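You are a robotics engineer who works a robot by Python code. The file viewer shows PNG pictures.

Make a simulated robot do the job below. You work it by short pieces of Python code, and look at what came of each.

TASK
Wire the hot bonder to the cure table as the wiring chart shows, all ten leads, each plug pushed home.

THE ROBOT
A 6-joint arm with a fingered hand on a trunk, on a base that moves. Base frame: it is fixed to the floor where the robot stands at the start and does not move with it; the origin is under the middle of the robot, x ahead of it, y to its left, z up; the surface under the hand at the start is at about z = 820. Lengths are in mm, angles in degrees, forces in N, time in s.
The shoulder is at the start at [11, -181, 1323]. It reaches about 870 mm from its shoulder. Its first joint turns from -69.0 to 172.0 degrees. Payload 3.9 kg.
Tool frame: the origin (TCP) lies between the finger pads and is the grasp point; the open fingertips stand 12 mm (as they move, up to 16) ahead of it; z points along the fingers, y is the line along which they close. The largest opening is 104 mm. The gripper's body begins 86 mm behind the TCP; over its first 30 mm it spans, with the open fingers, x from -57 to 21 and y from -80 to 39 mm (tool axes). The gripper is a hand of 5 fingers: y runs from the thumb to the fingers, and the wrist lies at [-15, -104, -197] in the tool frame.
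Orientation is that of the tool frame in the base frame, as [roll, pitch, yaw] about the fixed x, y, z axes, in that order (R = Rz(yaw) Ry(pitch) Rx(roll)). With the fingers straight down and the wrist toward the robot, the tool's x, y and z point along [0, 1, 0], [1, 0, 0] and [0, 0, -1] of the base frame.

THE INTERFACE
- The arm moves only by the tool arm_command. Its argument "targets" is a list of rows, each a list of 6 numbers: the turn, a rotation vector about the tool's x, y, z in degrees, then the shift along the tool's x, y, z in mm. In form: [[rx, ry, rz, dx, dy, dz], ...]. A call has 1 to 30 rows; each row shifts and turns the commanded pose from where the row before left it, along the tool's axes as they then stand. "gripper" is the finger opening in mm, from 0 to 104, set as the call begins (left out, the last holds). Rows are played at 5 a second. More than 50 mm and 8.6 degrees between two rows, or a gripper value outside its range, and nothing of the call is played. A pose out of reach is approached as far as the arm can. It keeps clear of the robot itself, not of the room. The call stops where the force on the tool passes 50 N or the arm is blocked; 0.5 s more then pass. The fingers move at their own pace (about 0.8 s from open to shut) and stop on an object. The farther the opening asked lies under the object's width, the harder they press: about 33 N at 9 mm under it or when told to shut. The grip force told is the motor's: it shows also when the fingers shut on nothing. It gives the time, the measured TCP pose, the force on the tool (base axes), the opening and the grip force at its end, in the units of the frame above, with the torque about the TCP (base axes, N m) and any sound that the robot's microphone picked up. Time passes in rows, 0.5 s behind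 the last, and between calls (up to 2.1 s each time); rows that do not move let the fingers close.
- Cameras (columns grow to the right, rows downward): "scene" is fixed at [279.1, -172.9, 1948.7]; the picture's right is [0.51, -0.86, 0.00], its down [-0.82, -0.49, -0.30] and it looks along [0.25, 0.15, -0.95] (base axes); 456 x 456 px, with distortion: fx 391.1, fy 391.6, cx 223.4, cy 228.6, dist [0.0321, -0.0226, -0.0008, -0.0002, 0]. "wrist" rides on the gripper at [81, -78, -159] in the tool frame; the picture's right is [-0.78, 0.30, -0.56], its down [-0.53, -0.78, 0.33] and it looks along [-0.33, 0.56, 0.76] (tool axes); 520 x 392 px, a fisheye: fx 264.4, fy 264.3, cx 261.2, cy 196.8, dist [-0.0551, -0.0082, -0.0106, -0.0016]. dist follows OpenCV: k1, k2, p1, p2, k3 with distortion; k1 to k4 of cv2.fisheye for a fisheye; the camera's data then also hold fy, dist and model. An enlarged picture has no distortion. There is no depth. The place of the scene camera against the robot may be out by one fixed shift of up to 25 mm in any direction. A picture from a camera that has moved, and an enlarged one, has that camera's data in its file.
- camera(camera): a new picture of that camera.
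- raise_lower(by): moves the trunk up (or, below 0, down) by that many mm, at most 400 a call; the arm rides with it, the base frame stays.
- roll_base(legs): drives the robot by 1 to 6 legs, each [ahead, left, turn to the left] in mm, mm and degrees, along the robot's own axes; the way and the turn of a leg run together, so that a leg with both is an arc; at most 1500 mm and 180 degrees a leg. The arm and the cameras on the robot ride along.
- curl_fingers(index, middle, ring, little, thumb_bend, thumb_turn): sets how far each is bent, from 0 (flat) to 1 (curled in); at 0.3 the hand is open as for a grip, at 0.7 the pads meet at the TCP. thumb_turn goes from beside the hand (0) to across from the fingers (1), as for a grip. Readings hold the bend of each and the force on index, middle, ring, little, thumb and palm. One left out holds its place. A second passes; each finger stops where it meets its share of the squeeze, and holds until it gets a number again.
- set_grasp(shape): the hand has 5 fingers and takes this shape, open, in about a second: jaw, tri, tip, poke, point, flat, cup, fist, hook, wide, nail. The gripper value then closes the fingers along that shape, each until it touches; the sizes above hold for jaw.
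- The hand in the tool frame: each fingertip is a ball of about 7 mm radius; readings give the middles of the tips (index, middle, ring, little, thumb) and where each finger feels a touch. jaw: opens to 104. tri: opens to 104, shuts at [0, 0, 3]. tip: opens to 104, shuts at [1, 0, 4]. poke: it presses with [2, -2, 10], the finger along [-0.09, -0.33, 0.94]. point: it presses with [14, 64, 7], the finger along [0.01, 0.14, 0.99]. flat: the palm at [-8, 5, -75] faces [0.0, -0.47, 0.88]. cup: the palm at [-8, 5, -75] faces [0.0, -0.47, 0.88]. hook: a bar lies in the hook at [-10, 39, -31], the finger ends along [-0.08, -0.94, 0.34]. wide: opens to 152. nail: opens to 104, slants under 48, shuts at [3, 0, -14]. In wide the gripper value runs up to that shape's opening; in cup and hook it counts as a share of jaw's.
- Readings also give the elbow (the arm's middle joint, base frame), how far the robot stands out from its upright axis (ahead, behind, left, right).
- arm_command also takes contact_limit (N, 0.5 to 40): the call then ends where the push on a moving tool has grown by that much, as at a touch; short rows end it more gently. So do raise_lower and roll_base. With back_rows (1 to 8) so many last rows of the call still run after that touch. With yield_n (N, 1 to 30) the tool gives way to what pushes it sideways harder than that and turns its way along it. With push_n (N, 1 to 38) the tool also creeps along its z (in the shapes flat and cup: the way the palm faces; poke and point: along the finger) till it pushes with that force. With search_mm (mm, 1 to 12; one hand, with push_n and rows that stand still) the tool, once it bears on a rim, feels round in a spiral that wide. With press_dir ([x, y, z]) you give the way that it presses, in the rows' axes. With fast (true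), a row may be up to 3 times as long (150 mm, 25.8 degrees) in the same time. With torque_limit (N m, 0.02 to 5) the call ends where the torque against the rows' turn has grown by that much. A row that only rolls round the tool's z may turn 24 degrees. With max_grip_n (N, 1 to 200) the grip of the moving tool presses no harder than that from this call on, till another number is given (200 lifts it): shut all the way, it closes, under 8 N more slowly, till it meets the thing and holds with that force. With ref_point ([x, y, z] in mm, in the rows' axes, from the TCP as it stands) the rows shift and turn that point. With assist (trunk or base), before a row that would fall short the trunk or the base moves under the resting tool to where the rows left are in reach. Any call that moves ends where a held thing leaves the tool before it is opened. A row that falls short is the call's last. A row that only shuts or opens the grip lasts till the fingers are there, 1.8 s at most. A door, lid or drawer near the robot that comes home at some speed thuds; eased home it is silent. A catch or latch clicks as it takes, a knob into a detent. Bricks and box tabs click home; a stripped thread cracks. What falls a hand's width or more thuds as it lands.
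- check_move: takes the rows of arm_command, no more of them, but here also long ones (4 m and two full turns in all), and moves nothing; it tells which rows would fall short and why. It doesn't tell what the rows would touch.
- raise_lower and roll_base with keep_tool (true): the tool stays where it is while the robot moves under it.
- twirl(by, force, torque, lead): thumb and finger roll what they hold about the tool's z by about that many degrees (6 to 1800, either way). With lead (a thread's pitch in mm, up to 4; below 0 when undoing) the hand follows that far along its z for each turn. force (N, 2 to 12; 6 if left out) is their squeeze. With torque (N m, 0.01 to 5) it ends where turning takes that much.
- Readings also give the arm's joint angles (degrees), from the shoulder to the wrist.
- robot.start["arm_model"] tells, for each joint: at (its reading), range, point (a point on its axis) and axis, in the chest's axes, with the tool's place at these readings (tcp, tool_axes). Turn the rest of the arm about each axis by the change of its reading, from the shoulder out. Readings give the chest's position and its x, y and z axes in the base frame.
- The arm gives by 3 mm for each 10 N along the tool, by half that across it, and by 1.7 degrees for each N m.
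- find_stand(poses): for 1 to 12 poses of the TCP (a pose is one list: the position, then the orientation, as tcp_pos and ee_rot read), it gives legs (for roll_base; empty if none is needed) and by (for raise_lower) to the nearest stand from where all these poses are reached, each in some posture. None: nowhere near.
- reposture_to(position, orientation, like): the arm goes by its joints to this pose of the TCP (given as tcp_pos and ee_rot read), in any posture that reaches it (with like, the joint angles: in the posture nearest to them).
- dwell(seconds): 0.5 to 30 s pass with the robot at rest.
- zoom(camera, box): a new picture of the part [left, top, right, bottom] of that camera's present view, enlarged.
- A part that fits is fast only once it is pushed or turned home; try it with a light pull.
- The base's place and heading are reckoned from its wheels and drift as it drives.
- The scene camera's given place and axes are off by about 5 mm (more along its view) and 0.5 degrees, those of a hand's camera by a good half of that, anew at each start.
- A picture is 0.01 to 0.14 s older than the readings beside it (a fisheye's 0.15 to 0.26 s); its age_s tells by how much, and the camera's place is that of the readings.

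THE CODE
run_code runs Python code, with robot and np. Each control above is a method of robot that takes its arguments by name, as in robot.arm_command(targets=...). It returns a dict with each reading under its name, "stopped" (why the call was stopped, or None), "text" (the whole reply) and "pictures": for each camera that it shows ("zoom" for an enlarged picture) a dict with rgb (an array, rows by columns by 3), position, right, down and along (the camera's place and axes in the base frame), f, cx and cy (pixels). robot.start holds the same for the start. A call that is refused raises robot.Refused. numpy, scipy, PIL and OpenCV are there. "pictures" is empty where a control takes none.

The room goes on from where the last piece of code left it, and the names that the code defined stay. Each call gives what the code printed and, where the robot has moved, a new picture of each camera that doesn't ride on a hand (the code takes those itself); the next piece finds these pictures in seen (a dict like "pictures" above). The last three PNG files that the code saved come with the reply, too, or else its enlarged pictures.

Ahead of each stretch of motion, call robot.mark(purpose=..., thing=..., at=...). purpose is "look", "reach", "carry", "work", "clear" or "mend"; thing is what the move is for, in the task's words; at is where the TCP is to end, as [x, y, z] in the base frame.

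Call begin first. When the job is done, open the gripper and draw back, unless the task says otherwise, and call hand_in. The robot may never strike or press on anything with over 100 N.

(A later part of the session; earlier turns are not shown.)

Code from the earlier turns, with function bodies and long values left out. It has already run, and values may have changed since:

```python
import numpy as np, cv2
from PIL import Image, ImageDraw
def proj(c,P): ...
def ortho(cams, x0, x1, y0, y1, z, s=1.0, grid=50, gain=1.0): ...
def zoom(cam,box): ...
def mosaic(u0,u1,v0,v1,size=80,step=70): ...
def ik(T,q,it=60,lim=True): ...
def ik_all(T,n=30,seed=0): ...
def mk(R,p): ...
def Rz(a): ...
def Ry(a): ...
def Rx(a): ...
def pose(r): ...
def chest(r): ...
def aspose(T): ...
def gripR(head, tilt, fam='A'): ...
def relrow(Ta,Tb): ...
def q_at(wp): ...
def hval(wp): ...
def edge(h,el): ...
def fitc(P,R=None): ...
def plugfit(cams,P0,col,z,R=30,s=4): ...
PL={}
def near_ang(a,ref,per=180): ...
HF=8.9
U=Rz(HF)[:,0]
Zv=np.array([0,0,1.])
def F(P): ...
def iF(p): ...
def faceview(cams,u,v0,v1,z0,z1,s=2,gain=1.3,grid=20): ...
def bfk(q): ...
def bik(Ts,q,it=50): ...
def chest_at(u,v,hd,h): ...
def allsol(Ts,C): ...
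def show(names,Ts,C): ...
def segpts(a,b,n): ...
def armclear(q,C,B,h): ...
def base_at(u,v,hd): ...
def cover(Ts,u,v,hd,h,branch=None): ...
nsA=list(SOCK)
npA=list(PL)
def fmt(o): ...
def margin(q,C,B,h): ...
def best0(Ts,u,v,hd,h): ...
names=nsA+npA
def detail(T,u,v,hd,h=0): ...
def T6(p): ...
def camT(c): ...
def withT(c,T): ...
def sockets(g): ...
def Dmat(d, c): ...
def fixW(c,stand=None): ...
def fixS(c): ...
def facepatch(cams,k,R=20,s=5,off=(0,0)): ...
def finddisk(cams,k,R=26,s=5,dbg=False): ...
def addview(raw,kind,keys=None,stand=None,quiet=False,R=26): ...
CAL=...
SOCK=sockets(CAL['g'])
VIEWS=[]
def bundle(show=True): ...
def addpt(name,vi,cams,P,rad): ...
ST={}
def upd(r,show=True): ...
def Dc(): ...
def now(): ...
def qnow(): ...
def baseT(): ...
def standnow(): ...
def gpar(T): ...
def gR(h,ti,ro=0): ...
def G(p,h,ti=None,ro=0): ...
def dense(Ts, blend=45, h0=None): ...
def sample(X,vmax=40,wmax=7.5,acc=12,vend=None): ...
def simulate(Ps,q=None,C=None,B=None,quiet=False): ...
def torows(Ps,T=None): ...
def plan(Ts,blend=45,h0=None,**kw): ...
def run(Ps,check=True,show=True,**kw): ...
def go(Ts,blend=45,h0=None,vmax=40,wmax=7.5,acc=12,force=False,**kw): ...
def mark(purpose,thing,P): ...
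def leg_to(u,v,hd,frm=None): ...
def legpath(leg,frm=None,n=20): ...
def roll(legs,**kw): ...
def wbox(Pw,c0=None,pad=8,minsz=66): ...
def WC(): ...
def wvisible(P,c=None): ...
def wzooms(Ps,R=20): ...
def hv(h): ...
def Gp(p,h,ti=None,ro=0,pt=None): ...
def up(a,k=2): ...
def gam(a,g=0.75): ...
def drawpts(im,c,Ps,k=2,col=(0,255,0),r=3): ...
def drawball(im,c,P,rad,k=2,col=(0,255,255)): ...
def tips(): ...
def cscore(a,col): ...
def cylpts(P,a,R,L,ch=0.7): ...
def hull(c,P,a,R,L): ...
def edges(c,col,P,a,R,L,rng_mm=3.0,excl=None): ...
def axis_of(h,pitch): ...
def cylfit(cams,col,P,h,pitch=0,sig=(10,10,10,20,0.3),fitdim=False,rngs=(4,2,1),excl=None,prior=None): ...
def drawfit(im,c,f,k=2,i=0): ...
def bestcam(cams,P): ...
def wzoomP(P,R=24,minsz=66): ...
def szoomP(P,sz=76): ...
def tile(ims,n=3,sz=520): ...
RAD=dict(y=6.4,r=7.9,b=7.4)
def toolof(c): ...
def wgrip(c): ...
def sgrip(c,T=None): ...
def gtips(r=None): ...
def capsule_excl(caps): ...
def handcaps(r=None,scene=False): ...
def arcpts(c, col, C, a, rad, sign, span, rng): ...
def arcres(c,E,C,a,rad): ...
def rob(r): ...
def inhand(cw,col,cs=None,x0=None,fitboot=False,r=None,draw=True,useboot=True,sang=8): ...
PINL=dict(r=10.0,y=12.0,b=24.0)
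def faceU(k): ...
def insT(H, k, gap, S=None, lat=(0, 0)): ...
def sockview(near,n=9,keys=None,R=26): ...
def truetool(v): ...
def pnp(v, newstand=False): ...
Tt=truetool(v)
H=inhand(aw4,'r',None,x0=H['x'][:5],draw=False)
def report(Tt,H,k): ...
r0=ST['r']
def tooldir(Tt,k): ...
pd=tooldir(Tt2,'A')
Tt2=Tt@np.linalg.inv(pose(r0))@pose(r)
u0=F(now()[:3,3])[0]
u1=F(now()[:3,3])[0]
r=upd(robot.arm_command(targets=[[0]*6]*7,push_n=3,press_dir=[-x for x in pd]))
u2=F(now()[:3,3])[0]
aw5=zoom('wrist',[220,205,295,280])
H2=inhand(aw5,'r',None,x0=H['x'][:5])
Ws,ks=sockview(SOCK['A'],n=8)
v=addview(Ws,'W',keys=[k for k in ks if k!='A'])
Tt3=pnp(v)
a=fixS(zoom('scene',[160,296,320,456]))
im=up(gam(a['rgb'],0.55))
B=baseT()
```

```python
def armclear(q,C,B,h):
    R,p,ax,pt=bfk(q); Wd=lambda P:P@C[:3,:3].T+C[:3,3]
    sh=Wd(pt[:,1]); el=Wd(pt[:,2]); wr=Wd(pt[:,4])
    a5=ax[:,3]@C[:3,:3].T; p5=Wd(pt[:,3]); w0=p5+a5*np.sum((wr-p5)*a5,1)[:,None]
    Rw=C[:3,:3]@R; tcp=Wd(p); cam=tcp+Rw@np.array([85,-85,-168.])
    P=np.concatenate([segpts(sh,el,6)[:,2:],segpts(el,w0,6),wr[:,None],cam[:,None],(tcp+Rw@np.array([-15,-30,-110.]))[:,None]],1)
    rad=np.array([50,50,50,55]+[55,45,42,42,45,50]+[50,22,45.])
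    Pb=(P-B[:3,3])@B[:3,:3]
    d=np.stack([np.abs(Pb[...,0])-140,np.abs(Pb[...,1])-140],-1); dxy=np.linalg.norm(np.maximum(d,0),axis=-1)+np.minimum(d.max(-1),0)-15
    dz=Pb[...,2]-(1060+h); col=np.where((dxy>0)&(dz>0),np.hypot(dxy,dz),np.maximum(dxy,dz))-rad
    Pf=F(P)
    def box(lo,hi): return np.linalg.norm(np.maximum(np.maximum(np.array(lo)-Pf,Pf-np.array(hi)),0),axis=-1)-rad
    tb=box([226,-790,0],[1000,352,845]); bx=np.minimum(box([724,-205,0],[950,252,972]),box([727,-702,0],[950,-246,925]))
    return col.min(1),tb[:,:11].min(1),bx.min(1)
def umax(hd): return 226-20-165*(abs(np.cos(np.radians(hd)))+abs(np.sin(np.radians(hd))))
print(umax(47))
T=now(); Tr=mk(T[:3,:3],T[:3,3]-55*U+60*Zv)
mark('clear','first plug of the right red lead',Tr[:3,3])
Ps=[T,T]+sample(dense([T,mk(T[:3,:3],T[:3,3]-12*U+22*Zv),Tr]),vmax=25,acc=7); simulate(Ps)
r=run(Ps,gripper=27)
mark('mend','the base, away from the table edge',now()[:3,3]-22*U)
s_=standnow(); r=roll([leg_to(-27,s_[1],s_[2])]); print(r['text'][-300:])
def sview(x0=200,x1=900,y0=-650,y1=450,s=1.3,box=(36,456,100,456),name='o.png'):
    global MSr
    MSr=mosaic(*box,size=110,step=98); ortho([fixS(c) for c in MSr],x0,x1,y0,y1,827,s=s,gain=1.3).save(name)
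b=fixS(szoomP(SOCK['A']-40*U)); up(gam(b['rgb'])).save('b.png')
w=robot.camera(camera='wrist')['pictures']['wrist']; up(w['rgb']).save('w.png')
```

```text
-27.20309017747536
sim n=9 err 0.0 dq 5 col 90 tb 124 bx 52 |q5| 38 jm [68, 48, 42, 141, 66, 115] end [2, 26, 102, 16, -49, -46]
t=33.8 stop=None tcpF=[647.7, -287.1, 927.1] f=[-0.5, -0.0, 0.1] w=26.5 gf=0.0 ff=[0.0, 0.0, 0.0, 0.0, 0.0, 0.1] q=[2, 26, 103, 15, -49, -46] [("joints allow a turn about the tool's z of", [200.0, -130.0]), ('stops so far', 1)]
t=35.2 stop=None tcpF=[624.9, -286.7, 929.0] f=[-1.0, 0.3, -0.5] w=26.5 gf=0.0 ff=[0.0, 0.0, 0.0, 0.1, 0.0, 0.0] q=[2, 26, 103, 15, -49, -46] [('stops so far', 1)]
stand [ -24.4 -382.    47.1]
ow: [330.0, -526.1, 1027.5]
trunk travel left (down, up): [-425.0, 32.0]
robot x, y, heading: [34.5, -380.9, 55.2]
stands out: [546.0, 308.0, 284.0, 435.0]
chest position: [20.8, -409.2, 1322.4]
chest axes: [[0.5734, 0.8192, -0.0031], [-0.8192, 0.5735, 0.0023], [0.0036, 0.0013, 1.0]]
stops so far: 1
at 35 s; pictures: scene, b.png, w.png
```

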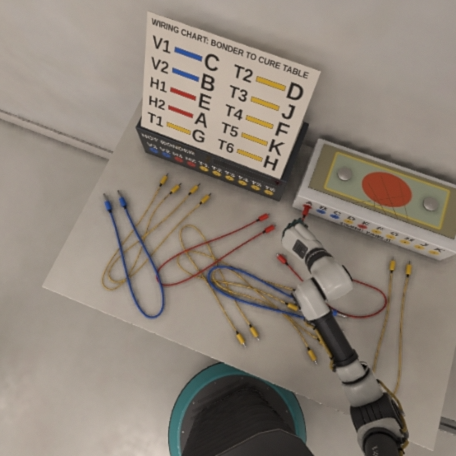

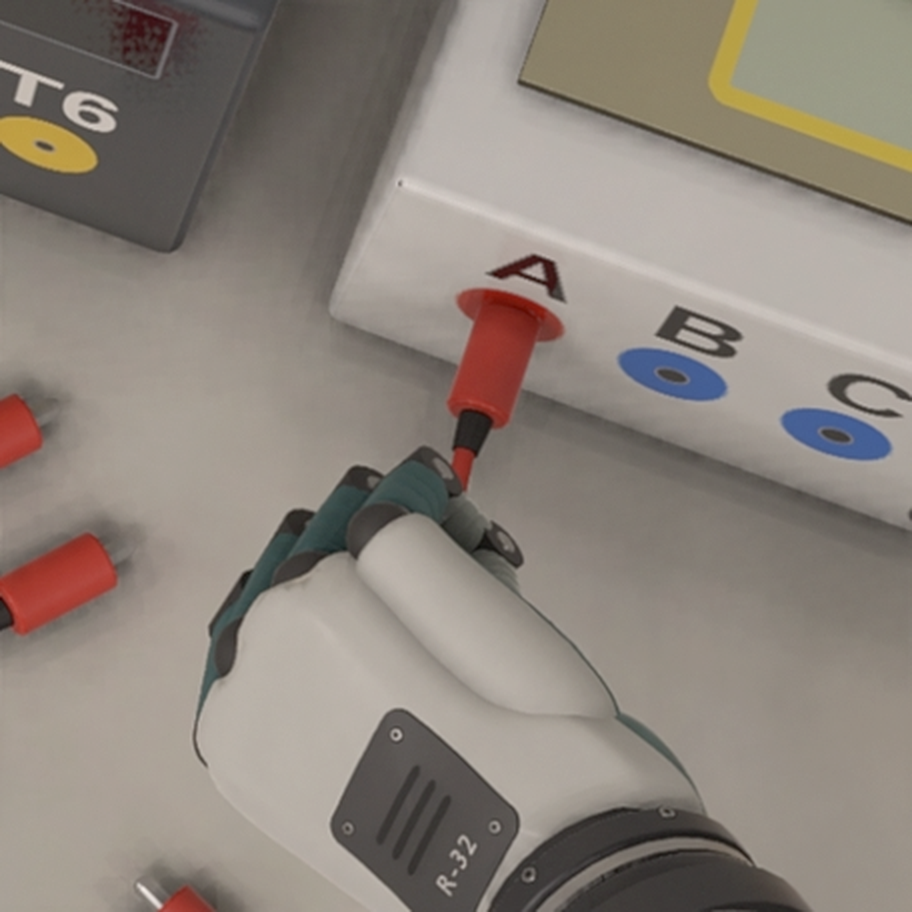

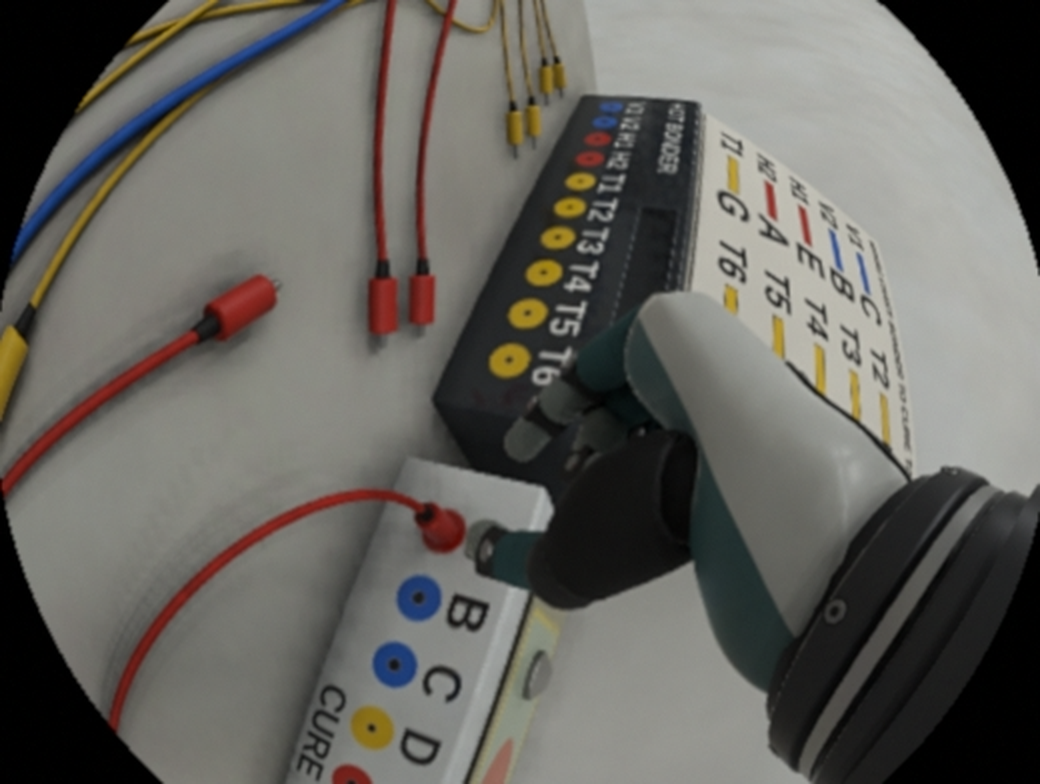

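```python
def relocate(near=None,n=10,skip=(),new=True,keys=None):
    near=now()[:3,3] if near is None else near
    Ws,ks=sockview(near,n=n,keys=keys); ks=[k for k in ks if k not in skip]
    v=addview(Ws,'W',keys=ks,quiet=True); 
    if len(v['ob'])<2: VIEWS.pop(); print('too few sockets',list(v['ob'])); return None
    pnp(v,new); VIEWS.pop(); v=addview(Ws,'W',keys=ks); Tt=pnp(v,new); return Tt
Tt=relocate(); print(standnow())
def splug(k,P=None,h=None,show=True):
    P0,h0=PL[k]; P0=P0 if P is None else P; h0=h0 if h is None else h; col=k[0]; z=CAL['zt']+RAD[col]; P0=np.r_[P0[:2],z]
    c=fixS(szoomP(P0)); cc,an,sz,_,_=plugfit([c],P0,col,z)
    f=cylfit([c],col,np.r_[cc,z],near_ang(an,h0),sig=(3,3,0.1,5,0.3),rngs=(2,1))
    print(k,'F',F(f['P']),'hF %.1f'%(f['h']-HF),'inl',f['n'],f['ne'],'moved',np.round(np.linalg.norm((f['P']-PL[k][0])[:2]),1))
    if f['n']>60: PL[k]=(f['P'],f['h'])
    im=up(gam(c['rgb']),1); drawfit(im,c,f,1); return im
ims=[splug(k) for k in ('r2b','r1a','r1b','y1a','y1b','y2a','y2b','b1a','b1b')]; tile(ims[:3],3).save('a.png')
TB=[G(SOCK[k]-20*U,HF-2) for k in nsA]+[Gp(PL[k][0]-4*hv(PL[k][1]),PL[k][1]) for k in npA]
print(' '*10+' '.join(f'{k:>3}' for k in names))
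for hd in (20,30,40,50):
    for v in (range(-400,151,50) if hd<50 else range(-100,151,50)):
        m,q=best0(TB,umax(hd),v,hd,0)
        print(f'{hd:4d}{v:5d} '+' '.join(f'{int(x):3d}' if x>0 else '  .' for x in m))
```

```text
6 n90; T2:(-0.2,2.2) r13.6 n90; T1:(-0.2,2.2) r13.6 n90; 
pnp e [-1.45, -0.23, 0.48, 0.02, -0.09, 0.02] drift change [-0.0, 0.01, -0.0] worst 0.3 n 10
[ -23.  -380.6   47.1]
r2b F [ 557.5 -272.2  828.1] hF 65.3 inl 120 120 moved 2.3
r1a F [ 658.8 -176.5  828.1] hF -39.9 inl 103 120 moved 2.3
r1b F [ 631.1 -206.4  828.1] hF -39.8 inl 105 120 moved 2.3
y1a F [657.7 155.6 826.6] hF -5.3 inl 105 120 moved 4.3
y1b F [644.4 110.3 826.6] hF -22.0 inl 106 120 moved 3.6
y2a F [664.4  55.5 826.6] hF -20.8 inl 103 120 moved 3.4
y2b F [648.2  11.4 826.6] hF -22.5 inl 105 120 moved 3.2
b1a F [543.  240.4 827.6] hF 45.8 inl 89 107 moved 6.0
b1b F [515.6 276.4 827.6] hF 43.8 inl 98 106 moved 6.1
           V1  V2  H1  H2  T1  T2  T3  T4  T5  T6   A   B   C   D   E   F   G   H   J   K b1a b1b b2a b2b r1a r1b r2a r2b y1a y1b y2a y2b y3a y3b y4a y4b y5a y5b y6a y6b
  20 -400   .   .   .   .   .   .   .   .   .   .  17  11  11  16  22  22  22  22  21  21   .   .   .   .   .   .   .  10   .   .   .   .  33  33   .   .   .   .   .   .
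  20 -350   .   .   .   .   .   .   .   .   .   4  11  11  17  22  22  22  22  22  21  19   .   .   .   .   .   .   .  12   .   .   .   .  33  33   .   .   .   .   .   .
  20 -300   .   .   .   .   .   .   .   .  10  15  12  19  22  22  22  22  22  22  15   .   .   .   .   .   7   .   .  11   .   .   .   .  33  18   .   .   .   .   .   .
  20 -250   .   .   .   .   .   .   .  12  16  12  20  22  22  22  22  22  22   7   .   .   .   .   .   .   .   .   .   9   .   .   .   .  20   .   .   .   .   .   .   .
  20 -200   .   .   .   .   .   .  13  17  11  10  22  22  22  22  22  22   .   .   .   .   .   .   .   .   .   .   .   5   .   .   .   .   .   .   .   .   .   .   .   .
  20 -150   .   .   .   .   .  14  16  10  11  16  22  22  22  22  22   .   .   .   .   .   .   .   9   8   .   .   .   .   .   .   .   .   .   .   .   .   .   .   1   .
  20 -100   .   .   .   4  14  15  10  11  17  19  22  22  22  21   .   .   .   .   .   .   .   .   8   8   .   .   .   .   .   .   1   .   .   .   .   .   .   .   8   9
  20  -50   .   .  10  15  13  10  12  19  19  19  22  22  18   .   .   .   .   .   .   .   8   3   8   8   .   6   .   .   6   .   .   .   .   .   8   4   .   .   8   9
  20    0   .  12  16  12  10  13  20  19  19  19  22  12   .   .   .   .   .   .   .   .   2   .   8   9  13  18   .   .   .   .   .   .   .   .   8   8   .   .   9   9
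  20   50  13  16  11  10  14  20  20  19  19  19   .   .   .   .   .   .   .   .   .   .   .   .   9  10  16  16   .   .   .   .   .   .   .   .   8   8   1   .  10  10
  20  100  16  10  10  15  20  20  20  19  19  19   .   .   .   .   .   .   .   .   .   .   .   .  10  11  14  12   .   .   .   .   .   3   .   .   8   8   8   6  11  11
  20  150   9  10  16  20  20  20  20  19  19  19   .   .   .   .   .   .   .   .   .   .   2   .  11  13  11   9   .   .   .   .   8  18   .   .   8   8   9   9  12  12
  30 -400   .   .   .   .   .   .   .   .   .   .  15  18  22  22  22  22  22  22  21  21   .   .   .   .   .   5   .  17   .   .   .   .  27  30   .   .   .   .   .   .
  30 -350   .   .   .   .   .   .   .   .   1  16  19  22  22  22  22  22  22  22  21  21   .   .   .   .   .   .   .  17   .   .   .   .  29  31   .   .   .   .   .   .
  30 -300   .   .   .   .   .   .   .   9  18  16  22  22  22  22  22  22  22  22  20   .   .   .   .   .   .   .   .  16   .   .   .   .  31  20   .   .   .   .   .   .
  30 -250   .   .   .   .   .   .  11  19  15  16  22  22  22  22  22  22  22  16   .   .   .   .   .   .   .   .   .  13   .   .   .   .  20   .   .   .   .   .   .   .
  30 -200   .   .   .   .   .  13  19  14  17  19  22  22  22  22  22  22   8   .   .   .   .   .   8   8   .   .   .   9   .   .   .   4   .   .   .   .   .   .   2   .
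  30 -150   .   .   .   .  15  18  14  18  19  19  22  22  22  22  22   .   .   .   .   .   .   .   8   8   .   2   .   2   .   .   1   .   .   .   2   .   .   .   8   7
  30 -100   .   .   0  16  16  14  19  19  19  19  22  22  22  22   .   .   .   .   .   .  12   9   9   9  10  15   .   .   .   5   .   .   .   .   8   8   .   .   9   8
  30  -50   .   8  17  15  15  20  20  19  19  19  22  22  22   .   .   .   .   .   .   .   8   2   9  10  16  15   .   .   4   .   .   .   .   .   8   8   .   .  10  10
  30    0  11  19  14  15  20  20  20  19  19  19  22  18   .   .   .   .   .   .   .   .   .   .  11  12  16  14   .   .   .   .   .   .   .   .   8   8   3   .  12  13
  30   50  19  14  16  20  20  20  20  19  19  19  13   .   .   .   .   .   .   .   .   .   1   .  13  12  13  11   .   .   .   .   4  12   .   .   8   9   9   7  14  15
  30  100  14  17  20  20  20  20  20  19  19  19   .   .   .   .   .   .   .   .   .   .  14   .  16   7   9   5   .   .   5   .  17  18   .   .   9  10  10  10   8  17
  30  150  18  20  20  20  20  20  20  19  19  19   .   .   .   .   .   .   .   .   .   .  29  14  15   5   3   .   .   .  19  13  17  15   .   .  11  12  12  11   4  16
  40 -400   .   .   .   .   .   .   .   .   .  13  22  22  22  22  19  16  13  12  15  21   .   .   .   .   .   .   .  23   .   .   .   .  13  20   .   .   .   .   .   .
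  40 -350   .   .   .   .   .   .   .   5  15  19  22  22  21  18  15  13  12  16  21  21   .   .   .   .   6   .   .  21   .   .   .   .  20  19   .   .   .   .   .   .
  40 -300   .   .   .   .   .   .   8  16  19  19  22  21  18  15  13  13  17  22  20   .   .   .   4   .   .   .   .  19   .   .   .   .  17  12   .   .   .   .   .   .
  40 -250   .   .   .   .   .  10  17  19  19  19  20  17  14  12  13  18  22  16   .   .   .   .   8   8   .   1   .  14   .   .   .   5  11   .   .   .   .   .   4   .
  40 -200   .   .   .   .  12  18  20  19  19  19  17  14  12  14  19  22  11   .   .   .   .   .   9   9  10  11   .   9   .   .   0   .   .   .   8   .   .   .   9   .
  40 -150   .   .   .  13  19  20  20  19  19  19  13  12  14  21  22   .   .   .   .   .   2   .   9  10  11  11   .   2   .   7   3   .   .   .   8   8   .   .  10   0
  40 -100   .   5  15  19  20  20  20  19  19  18  12  15  22  22   .   .   .   .   .   .  14   7  11  12  11  10   .   .   7   .   .   .   .   .   8   8   .   .  12   3
  40  -50   8  16  20  20  20  20  20  19  18  15  16  22  22   .   .   .   .   .   .   .   7   .  14  11  10   9   .   .   .   .   3  10   .   .   9   9   3   .  14   8
  40    0  17  20  20  20  20  20  20  17  14  12  22  18   .   .   .   .   .   .   .   .  14   .   7   1   9   7   .   .   3   .  15  18   .   .  10  10   3   3   5  15
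  40   50  20  20  20  20  20  19  16  13  12  14  13   .   .   .   .   .   .   .   .   .  26  10   0   .   7   7   .   .  16  10  16  16   .   .  12  13   5   4   .   8
  40  100  20  20  20  20  19  16  13  12  14  19   .   .   .   .   .   .   .   .   .   .  32  25   .   .   2   0   .   .  19  18  14  12   .   .  13  11   9   6   .   .
  40  150  20  20  20  18  15  12  12  15  19  19   .   .   .   .   .   .   .   .   .   .  32  32   .   .   .   .   .   .  17  16  11   7   .   .   7   3  15  10   .   .
  50 -100   6  14  18  20  20  19  16  12   7   1   .   .   .   .   .   .   .   .   .   .  17   4   7   5   7   7   .   .   9   2  14  13   .   .  10  10   .   .   9   3
  50  -50  15  18  20  20  19  16  11   6   .   .   .   .   .   .   .   .   .   .   .   .  26  10   .   .   7   7   .   .  15  11  15  13   .   .  12  12   .   .   .   8
  50    0  19  20  20  18  15  10   5   .   .   .   .   .   .   .   .   .   .   .   .   .  32  22   .   .   7  10   .   .  16  14  14  11   .   .  11  12   .   .   .   .
  50   50  20  20  18  14   9   3   .   .   .   .   2   .   .   .   .   .   .   .   .   .  32  32   .   .  11  14   .   .  15  13  12   9   .   .   1   2   3   0   .   .
  50  100  19  17  13   8   2   .   .   .   .   .   .   .   .   .   .   .   .   .   .   .  32  32   .   .   8  11   .   .  12  11   9   6   .   .   .   .  10   5   .   .
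  50  150  16  12   7   1   .   .   .   .   .   .   .   .   .   .   .   .   .   .   .   .  31  31   .   .   7   7   .   .   7   9   2   .   .   .   .   .   1   5   .   .
at 35 s; pictures: a.png
```

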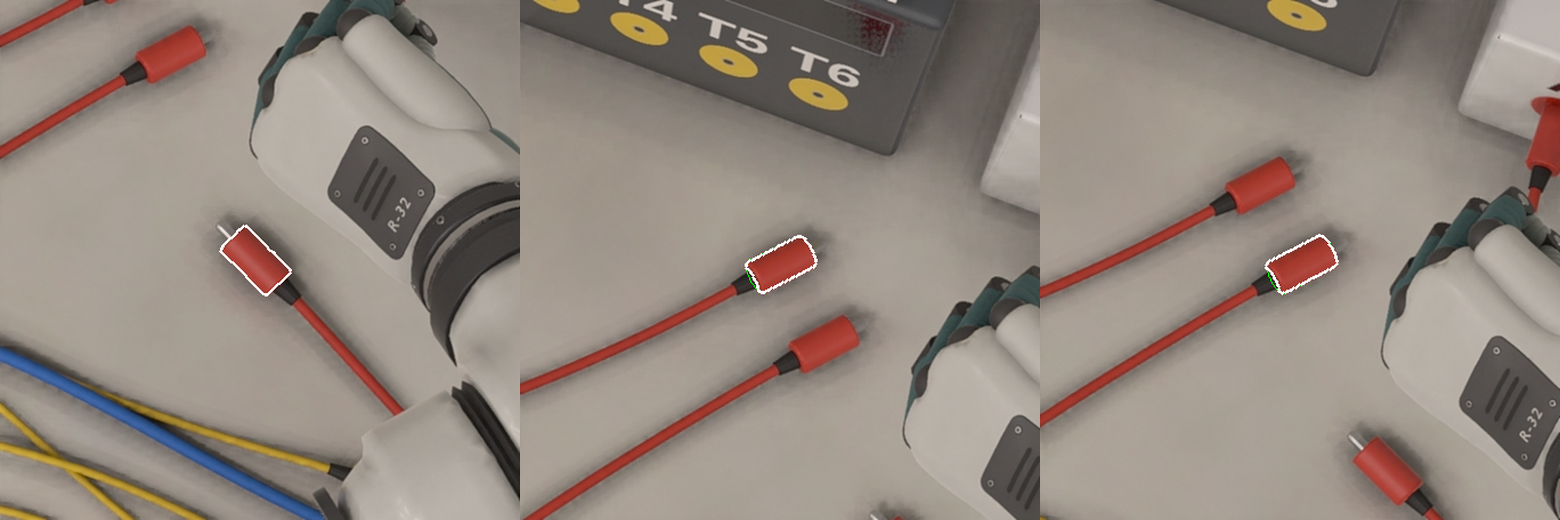

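```python
proc=r'''
BACK=4.0
OPEN=dict(r=28,b=27,y=25)
def graspT(P,h,col,dz=0,ti=None,ro=0):
    return Gp(np.asarray(P)-BACK*hv(h)+Zv*(dz+max(0,7.3-RAD[col])),h,ti,ro)
def pre(k,thing,via=(),dz=35,lead=(),dry=False,**kw):
    P,h=PL[k]; Tg=graspT(P,h,k[0]); Tp=graspT(P,h,k[0],dz); Tm=graspT(P,h,k[0],dz+40)
    Ps=list(lead)+sample(dense([lead[-1] if len(lead) else now()]+list(via)+[Tm,Tp],h0=kw.pop('h0',None)))
    info=simulate(Ps+[Tg])
    if dry: print(robot.check_move(targets=torows((Ps+[Tg])[-30:]))['text'][:300]); return Ps
    if info['err']>1 or info['tb']<10 or info['bx']<5 or info['dq']>30: raise RuntimeError('path not good')
    mark('reach',thing,Tg[:3,3]); return run(Ps,gripper=OPEN[k[0]],**kw)
def aim(k,sig=(1.6,1.6,1.2,2.0,0.5)):
    P,h=PL[k]; col=k[0]; c=wzoomP(P,R=30,minsz=80); cw=fixW(c); Tt=Dc()@toolof(c)
    f=cylfit([cw],col,P,h,sig=(5,5,5,3,0.5),rngs=(4,2))
    f=cylfit([cw],col,f['P'],f['h'],sig=(9,9,9,3,0.7),rngs=(1.5,1,1),prior=lambda x:np.r_[(x[:3]-P)/sig[:3],(x[3]-h)/sig[3]])
    print('aim',k,'dP',np.round(F(f['P']-P),1).tolist(),'dh %.1f pitch %.1f'%(f['h']-h,f['pitch']),'inl',f['n'],f['ne'])
    im=up(gam(c['rgb']),1); drawfit(im,cw,f,1); ST['aim']=(k,f,Tt,c); return im
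def down(dz=0,dh=0,fwd=0,lat=0):
    k,f,Tt,c=ST['aim']; h=f['h']+dh; Tg=graspT(f['P']+fwd*hv(h)+lat*hv(h+90),h,k[0],dz)
    Tm=mk(Tg[:3,:3],Tg[:3,3]+16*Zv); Ps=sample(dense([Tt,Tm,Tg],blend=8),vmax=12,acc=6)
    r=upd(robot.arm_command(targets=torows(Ps,Tt),contact_limit=5)); 
    c=zoom('wrist',[215,195,305,285]); w=wgrip(c); gt=gtips(); mid=(gt[0]+gt[4])/2
    g=cylfit([w],k[0],mid+[BACK-fwd,-lat,-max(0,7.3-RAD[k[0]])-dz],-dh,sig=(1.5,1.5,1.5,2,0.7),rngs=(3,1.5,1),excl=capsule_excl(handcaps()))
    print('plug from between the tips',np.round(g['P']-mid,1).tolist(),'h %.1f'%g['h'],'inl',g['n'],g['ne'])
    im=up(gam(c['rgb']),1); drawfit(im,w,g,1)
    for t_ in gt[[0,4]]: drawball(im,w,t_,7,1)
    ST['down']=g; return im
def close():
    return upd(robot.arm_command(targets=[[0]*6],gripper=0))
def look_in(col,x0=None,scene=False,**kw):
    cw=zoom('wrist',[220,205,295,280]); cs=szoomP(now()[:3,3]) if scene else None; ST['cw']=cw
    return inhand(cw,col,cs,x0=x0,**kw)
'''
open('proc.py','w').write(proc); exec(proc)
PINCH=np.array([0,0,3.7])
pre('r2b','second plug of the right red lead')
i1=aim('r2b'); i2=down(); tile([i1,i2],2,700).save('a.png')
```

```text
sim n=15 err 0.0 dq 12 col 92 tb 81 bx 93 |q5| 42 jm [62, 49, 39, 66, 39, 26] end [13, 37, 70, 93, -76, -146]
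t=38.4 stop=None tcpF=[555.9, -277.9, 864.4] f=[-1.3, 0.7, 0.1] w=26.5 gf=0.0 ff=[0.0, 0.1, 0.0, 0.0, 0.0, 0.0] q=[9, 41, 79, 95, -75, -139] [("joints allow a turn about the tool's z of", [100.0, -60.0]), ('stops so far', 1)]
aim r2b dP [2.5, 0.3, -1.2] dh 0.5 pitch -0.7 inl 105 107
t=40.8 stop=stopped in row 5: the force on the tool changed by as much as was asked; the commanded pose now lies on the row's line, as far along as the tool got tcpF=[556.5, -277.1, 831.4] f=[0.4, 0.1, 0.5] w=27.5 gf=0.0 ff=[0.5, 0.1, 0.0, 0.0, 1.4, 0.0] q=[13, 37, 70, 93, -77, -146] [('touch', [[3.6, 23.4, 12.5], None, None, None, [3.1, -25.3, 12.2]]), ("joints allow a turn about the tool's z of", [110.0, -50.0]), ('stops so far', 1), ('stopped in row 5', "the force on the tool changed by as much as was asked; the commanded pose now lies on the row's line, as far along as the tool got")]
plug from between the tips [4.3, -0.4, -0.6] h -0.4 inl 70 74
at 41 s; pictures: scene, a.png
```

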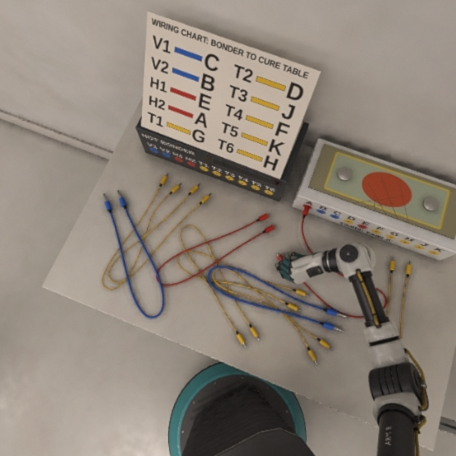

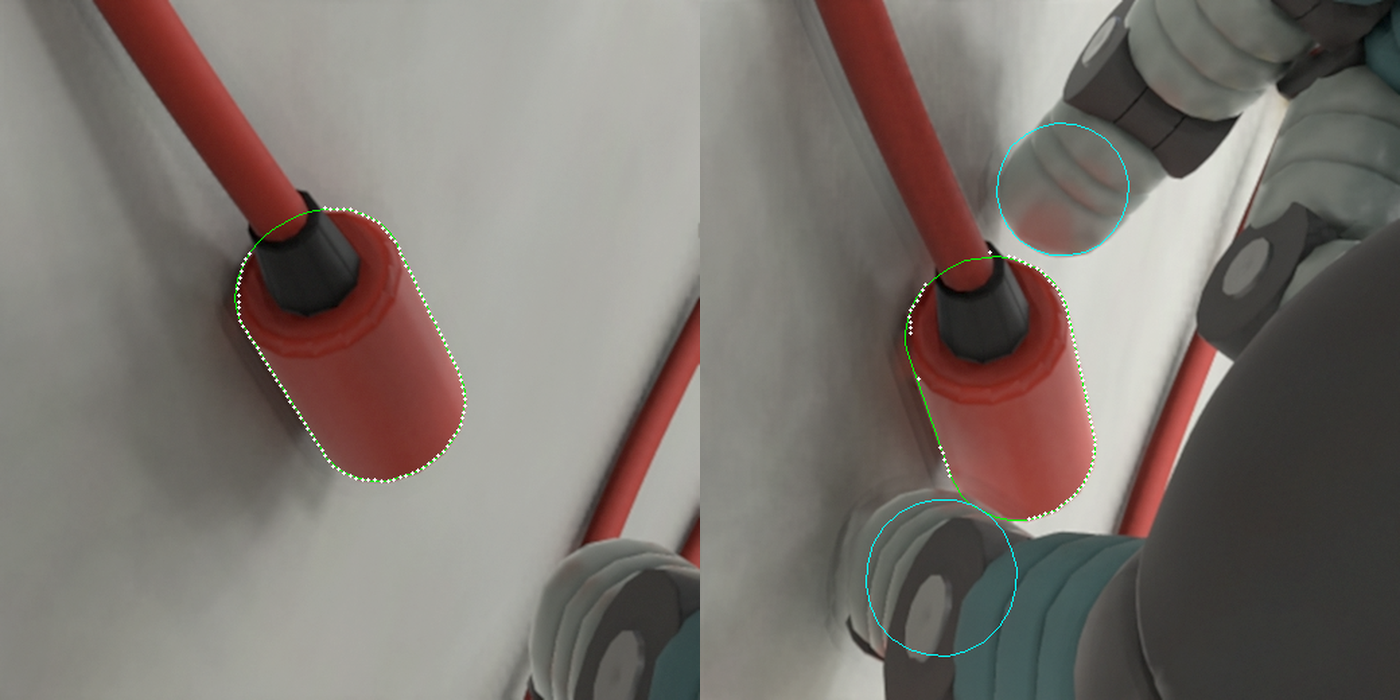

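```python
def future(st,T=None):
    # tool, chest and base poses after the base has gone to stand st
    B=baseT(); Bn=base_at(*st); M=Bn@np.linalg.inv(B); return M@(now() if T is None else T),M@Dc()@chest(ST['r']),Bn
def GF(u,v,z,hF,ti=None,ro=0): return G(iF([u,v,z]),hF+HF,ti,ro)
def preT(H,k,extra=14): return insT(H,k,PINL[H['col']]+extra)
H0=dict(h=2,pitch=1,front=np.array([21,1,-3.]),a=axis_of(2,1),col='r')
def trial(legs,q=None):
    # legs: list of ('arm',[poses]) or ('base',stand); a dry run of the whole carry
    T=now(); C=Dc()@chest(ST['r']); B=baseT(); q=qnow()
    for kind,x in legs:
        if kind=='base':
            Bn=base_at(*x); M=Bn@np.linalg.inv(B); T,C,B=M@T,M@C,Bn; print('  base: tcp',F(T[:3,3]).round(),(gpar(T)-[HF,0,0]).round())
        else:
            Ps=sample(dense([T]+list(x))); info=simulate(Ps,q,C,B); q=info['q']; T=Ps[-1]
L_=(umax(42),65,42)
T=now(); p=F(T[:3,3])
lift=[GF(p[0],p[1],p[2]+35,gpar(T)[0]-HF),GF(485,-245,905,55)]
trial([('arm',lift),('base',L_),('arm',[GF(560,105,900,15),GF(635,87,875,0),preT(H0,'H2')])])
print(legpath(leg_to(*L_))[::4])
```

```text
sim n=6 err 0.0 dq 13 col 136 tb 84 bx 93 |q5| 57 jm [60, 60, 36, 69, 38, 26] end [-6, 41, 108, 83, -57, -113]
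  base: tcp [491. 155. 905.] [50. 47.  0.]
sim n=11 err 0.0 dq 9 col 108 tb 121 bx 69 |q5| 36 jm [54, 53, 33, 81, 58, 59] end [7, 30, 84, 38, -36, -70]
[[ -22.9 -380.7   47.1]
 [ -26.9 -291.6   46.1]
 [ -29.3 -202.5   45.1]
 [ -30.1 -113.3   44. ]
 [ -29.4  -24.1   43. ]
 [ -27.    65.    42. ]]
at 41 s; pictures: none, as the robot has not moved
```

```python
close()
mark('carry','second plug of the right red lead, to socket H2',preT(H0,'H2')[:3,3])
r=go(lift,vmax=35,acc=8)
H=look_in('r'); H['im'][0].save('a.png')
assert r['width']>7 and H['n']>60
r=roll([leg_to(*L_)]); print(r['text'][-200:])
```

```text
t=41.5 stop=None tcpF=[555.4, -277.4, 830.8] f=[-1.5, -0.5, 3.8] w=8.8 gf=5.9 ff=[4.2, 0.0, 0.1, 0.0, 1.4, 0.0] q=[13, 37, 70, 93, -77, -146] [('mean force', [-0.27, 0.05, 2.34]), ('touch', [[2.4, 14.6, 10.8], None, None, None, [0.2, -9.3, 4.6]]), ("joints allow a turn about the tool's z of", [110.0, -50.0]), ('stops so far', 1)]
sim n=8 err 0.0 dq 10 col 136 tb 83 bx 93 |q5| 57 jm [60, 60, 36, 69, 38, 26] end [-6, 41, 108, 83, -57, -113]
t=43.5 stop=None tcpF=[483.4, -246.2, 905.5] f=[0.1, 1.3, -0.4] w=10.4 gf=15.0 ff=[13.2, 0.1, 0.0, 0.0, 13.3, 0.1] q=[-6, 41, 110, 82, -57, -112] [('touch', [[4.1, 7.5, 4.4], None, None, None, [-0.1, -7.7, 2.8]]), ("joints allow a turn about the tool's z of", [80.0, -70.0]), ('stops so far', 1)]
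in hand: P [6.12, 0.33, -3.69] h 3.9+-0.5 pitch 0.2+-0.3 front [20.03, 1.27, -3.64] grip 19.2 mid [0.9, 0.5, -3.9] inl 79/100 (w58 s0 b21 c21) off [-0.0, 0.0, -0.0]
t=48.0 stop=None tcpF=[495.2, 162.7, 905.3] f=[-0.8, -0.3, -0.5] w=10.1 gf=14.8 ff=[13.0, 0.0, 0.0, 0.0, 13.4, 0.1] q=[-6, 42, 109, 83, -57, -112] [('touch', [[0.4, 8.4, 4.7], None, None, None, [2.0, -7.5, 3.1]]), ('stops so far', 1)]
stand [-25.6  65.9  42. ]
31.1, 60.8, 50.1]
stands out: [464.0, 310.0, 284.0, 475.0]
chest position: [-43.3, 42.2, 1321.6]
chest axes: [[0.641, 0.7675, -0.0065], [-0.7675, 0.641, 0.0003], [0.0044, 0.0048, 1.0]]
stops so far: 1
at 48 s; pictures: scene, a.png
```

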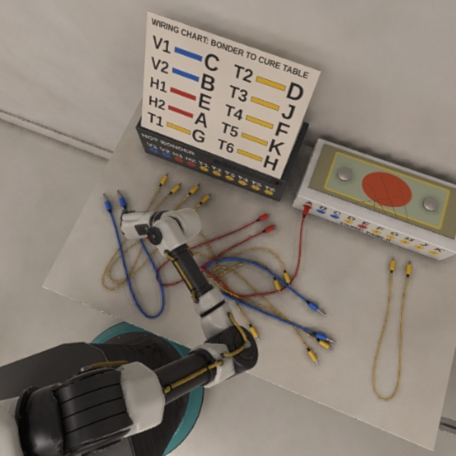

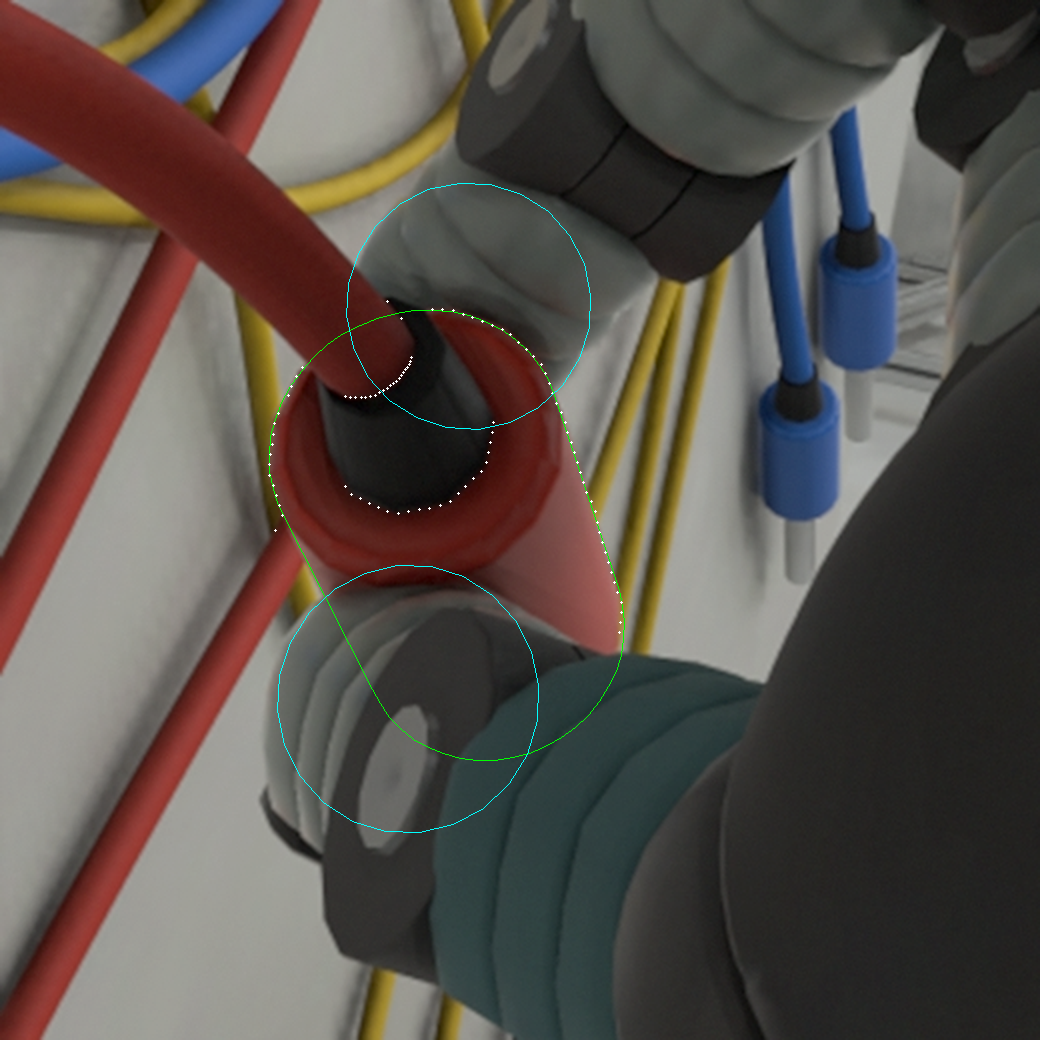

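```python
Tt=relocate(SOCK['H2'],n=10); print(standnow())
H=look_in('r',x0=H['x'][:5])
r=go([GF(560,105,900,15),GF(635,87,875,0),preT(H,'H2')])
def align(k,col,x0=None,skip=None):
    skip=[k]+list(DONE) if skip is None else skip
    Ws,ks=sockview(SOCK[k],n=12); v=addview(Ws,'W',keys=[x for x in ks if x not in skip]); Tt=pnp(v)
    H=look_in(col,x0=x0); report(Tt,H,k); ST['al']=(k,H,Tt,ST['r']); return H
DONE={'A'}
H=align('H2','r',H['x'][:5])
w=robot.camera(camera='wrist')['pictures']['wrist']; tile([H['im'][0],up(w['rgb'])],2,780).save('a.png')
```

```text
too few sockets []
[-25.6  65.9  42. ]
in hand: P [6.07, -0.95, -3.89] h -6.7+-0.5 pitch 4.9+-0.3 front [19.88, -2.57, -2.7] grip 18.7 mid [1.3, -0.4, -3.8] inl 80/92 (w54 s0 b21 c17) off [-0.0, 0.0, 0.0]
sim n=11 err 0.0 dq 10 col 114 tb 128 bx 57 |q5| 35 jm [52, 56, 32, 81, 58, 60] end [8, 36, 83, 58, -41, -84]
t=55.8 stop=None tcpF=[680.1, 85.5, 867.0] f=[0.1, 0.2, -0.5] w=8.2 gf=14.8 ff=[14.6, 0.0, 0.0, 0.0, 14.8, 0.0] q=[8, 36, 84, 56, -41, -82] [('touch', [[1.9, 6.4, 4.7], None, None, None, [0.6, -7.3, 2.5]]), ("joints allow a turn about the tool's z of", [40.0, -110.0]), ('stops so far', 1)]
H1:(-5.8,0.4) r13.5 n46; T1:(-5.4,0.3) r13.6 n90; T2:(-5.3,0.2) r13.6 n90; 
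pnp e [0.97, -2.76, 2.03, 0.16, 0.03, -0.03] drift change [-0.11, 0.38, 0.05] worst 0.4 n 3
in hand: P [6.0, 1.37, -3.63] h 13.5+-0.4 pitch 5.7+-0.3 front [19.49, 4.61, -2.26] grip 18.4 mid [1.8, -0.3, -3.5] inl 90/100 (w58 s0 b21 c21) off [0.0, -0.0, -0.0]
H2 shoulder [-27.06, 10.31, -1.29] tip [-17.67, 13.77, -1.12] yaw 20.2 pitch 1.0
at 56 s; pictures: scene, a.png
```

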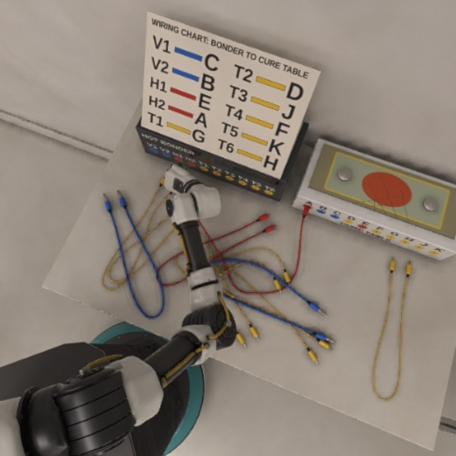

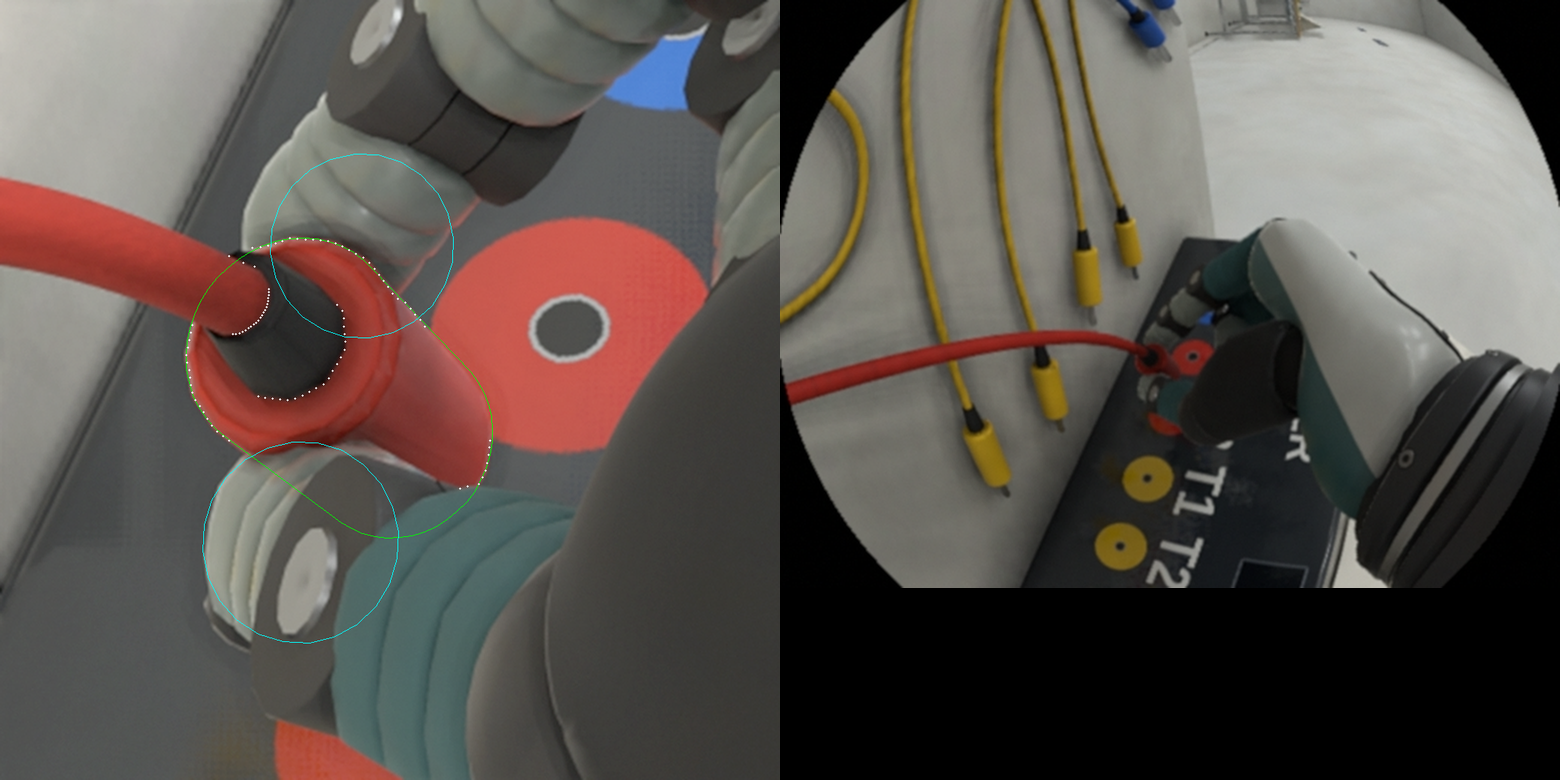

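```python
def realign(k,col,x0=None,new=False):
    skip=[k]+list(DONE)
    Ws,ks=sockview(SOCK[k],n=12); v=addview(Ws,'W',keys=[x for x in ks if x not in skip]); Tt=pnp(v,new)
    H=look_in(col,x0=x0); report(Tt,H,k); ST['al']=(k,H,Tt,ST['r']); return H
v=VIEWS[-1]; Tt=pnp(v,True); report(Tt,H,'H2'); print(standnow())
def closer(extra=6,n=None):
    k,H,Tt,r0=ST['al']; Tg=insT(H,k,PINL[H['col']]+extra); Ps=sample(dense([Tt,Tg]),vmax=20,wmax=5,acc=7); simulate(Ps)
    return upd(robot.arm_command(targets=torows(Ps,Tt)))
ST['al']=('H2',H,Tt,ST['r']); closer(8)
H=realign('H2','r',H['x'][:5]); H['im'][0].save('a.png')
```

```text
pnp e [-0.11, -0.01, 0.04, 0.0, -0.01, -0.0] drift change [-0.58, 0.83, 0.25] worst 0.1 n 3
H2 shoulder [-26.92, 10.36, -1.41] tip [-17.55, 13.83, -1.25] yaw 20.3 pitch 1.0
[-26.1  67.1  42.3]
sim n=7 err 0.0 dq 8 col 99 tb 129 bx 58 |q5| 40 jm [73, 50, 60, 108, 74, 90] end [9, 27, 83, 21, -41, -50]
t=58.1 stop=None tcpF=[688.4, 88.0, 871.8] f=[0.9, -0.3, -0.7] w=10.3 gf=14.5 ff=[13.9, 0.0, 0.0, 0.1, 14.1, 0.0] q=[9, 27, 84, 21, -41, -50] [('touch', [[4.3, 7.3, 3.6], None, None, None, [4.9, -7.9, 3.5]]), ("joints allow a turn about the tool's z of", [20.0, -150.0]), ('stops so far', 1)]
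T1:(-0.5,0.7) r13.6 n84; V2:(-0.5,0.4) r13.6 n57; T2:(-0.3,0.8) r13.6 n90; V1:(-0.5,0.4) r13.6 n90; 
pnp e [-0.44, -0.41, 0.21, 0.01, 0.01, 0.09] drift change [-0.02, 0.03, 0.0] worst 0.4 n 4
in hand: P [3.98, -0.67, -3.72] h 2.2+-0.5 pitch 12.7+-0.4 front [17.58, -0.15, -0.66] grip 18.7 mid [-0.4, -1.6, -5.8] inl 76/82 (w40 s0 b21 c21) off [-0.0, -0.0, 0.0]
H2 shoulder [-19.88, -4.16, 3.86] tip [-10.15, -6.07, 5.13] yaw -11.1 pitch 7.3
at 61 s; pictures: scene, a.png
```

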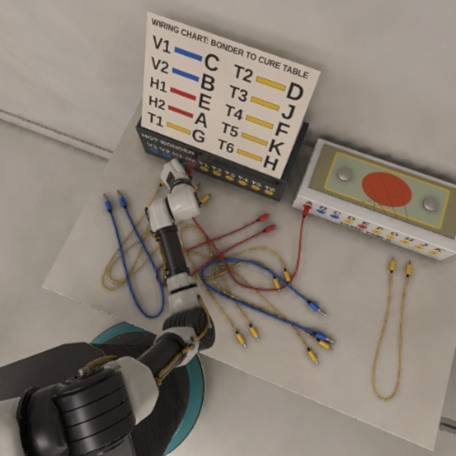

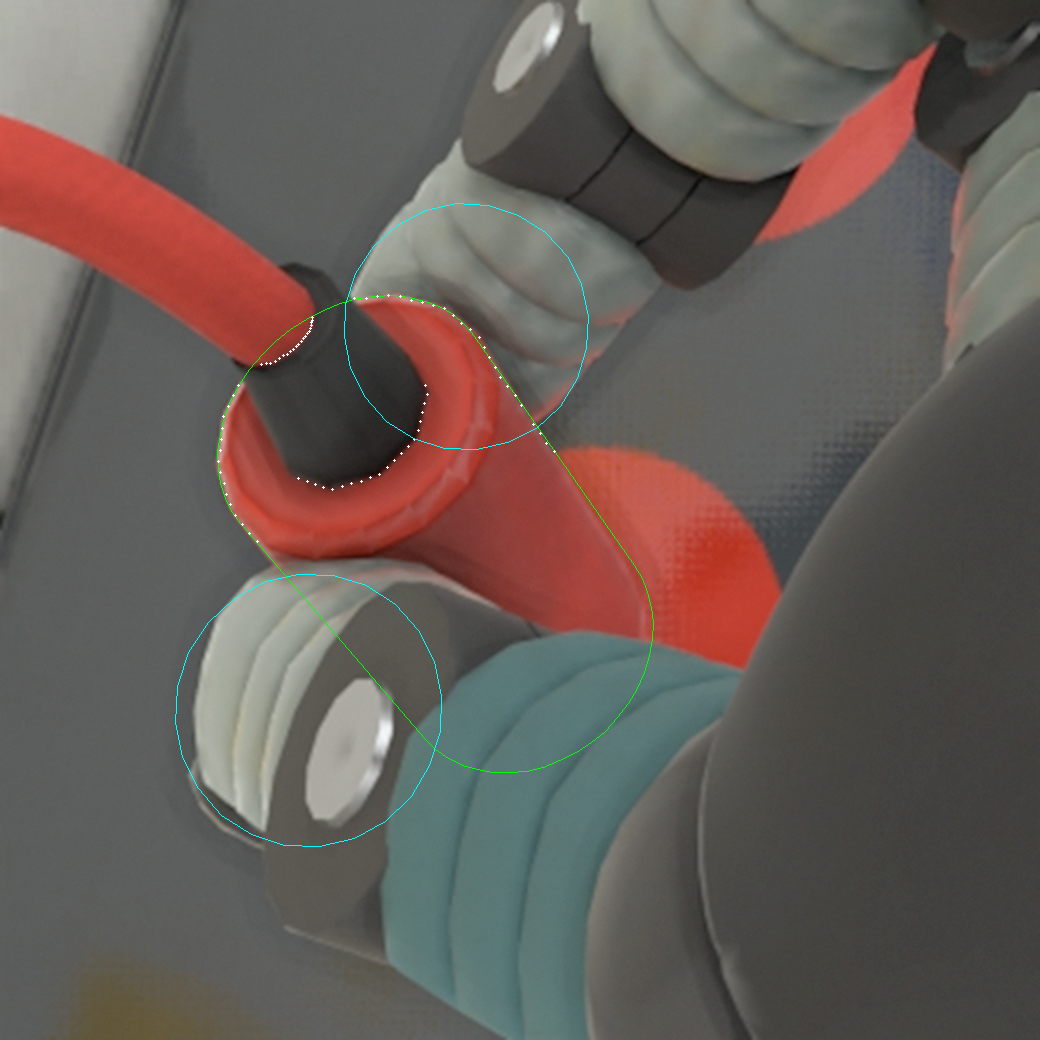

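```python
ims=[]
for i in range(5):
    r=robot.dwell(seconds=0.5); upd(r,False); print(r['t'],r['width'],r['gripper_force'],r['finger forces'],r['fingertips'][0],r['fingertips'][4],r['bend'],r['mean force'])
    H=look_in('r',x0=H['x'][:5],sang=15); ims.append(H['im'][0])
tile(ims,3).save('a.png')
```

```text
63.7 10.3 14.8 [14.6, 0.0, 0.0, 0.0, 14.7, 0.1] [3.8, 11.0, 4.5] [2.4, -13.0, 2.9] [0.67, 1.0, 1.0, 1.0, 0.66, 1.0] [0.16, -0.04, -0.38]
in hand: P [4.56, -0.21, -3.62] h 3.5+-0.5 pitch 15.3+-0.4 front [17.99, 0.61, 0.07] grip 18.1 mid [0.6, -1.0, -4.8] inl 79/85 (w43 s0 b21 c21) off [-0.0, 0.0, -0.0]
65.7 10.3 14.4 [14.6, 0.1, 0.0, 0.0, 14.8, 0.1] [3.8, 11.0, 4.5] [2.4, -13.0, 2.9] [0.67, 1.0, 1.0, 1.0, 0.66, 1.0] [-0.14, -0.17, 0.21]
in hand: P [4.79, -0.05, -3.7] h 3.9+-0.5 pitch 15.8+-0.4 front [18.18, 0.86, 0.09] grip 18.3 mid [0.6, -1.0, -4.8] inl 79/85 (w43 s0 b21 c21) off [-0.0, 0.0, 0.0]
66.2 10.3 14.5 [14.6, 0.0, 0.0, 0.0, 14.8, 0.1] [3.8, 11.0, 4.5] [2.4, -13.0, 2.9] [0.67, 1.0, 1.0, 1.0, 0.66, 1.0] [-0.05, -0.36, -0.26]
in hand: P [4.76, -0.07, -3.69] h 3.9+-0.5 pitch 15.7+-0.4 front [18.16, 0.83, 0.1] grip 18.3 mid [0.6, -1.0, -4.8] inl 78/85 (w43 s0 b21 c21) off [0.0, -0.0, -0.0]
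66.7 10.3 15.1 [14.6, 0.0, 0.1, 0.0, 14.8, 0.0] [3.8, 11.0, 4.5] [2.4, -13.0, 2.9] [0.67, 1.0, 1.0, 1.0, 0.66, 1.0] [-0.29, 0.16, -0.25]
in hand: P [4.8, -0.06, -3.71] h 3.9+-0.5 pitch 15.7+-0.4 front [18.19, 0.85, 0.07] grip 18.3 mid [0.6, -1.0, -4.8] inl 78/85 (w43 s0 b21 c21) off [0.0, -0.0, 0.0]
67.2 10.3 15.3 [14.6, 0.0, 0.0, 0.0, 14.8, 0.0] [3.8, 11.0, 4.5] [2.4, -13.0, 2.9] [0.67, 1.0, 1.0, 1.0, 0.66, 1.0] [-0.22, -0.01, -0.68]
in hand: P [4.74, -0.07, -3.69] h 3.9+-0.4 pitch 15.7+-0.4 front [18.14, 0.83, 0.08] grip 18.3 mid [0.6, -1.0, -4.8] inl 80/86 (w44 s0 b21 c21) off [0.0, 0.0, -0.0]
at 67 s; pictures: scene, a.png
```

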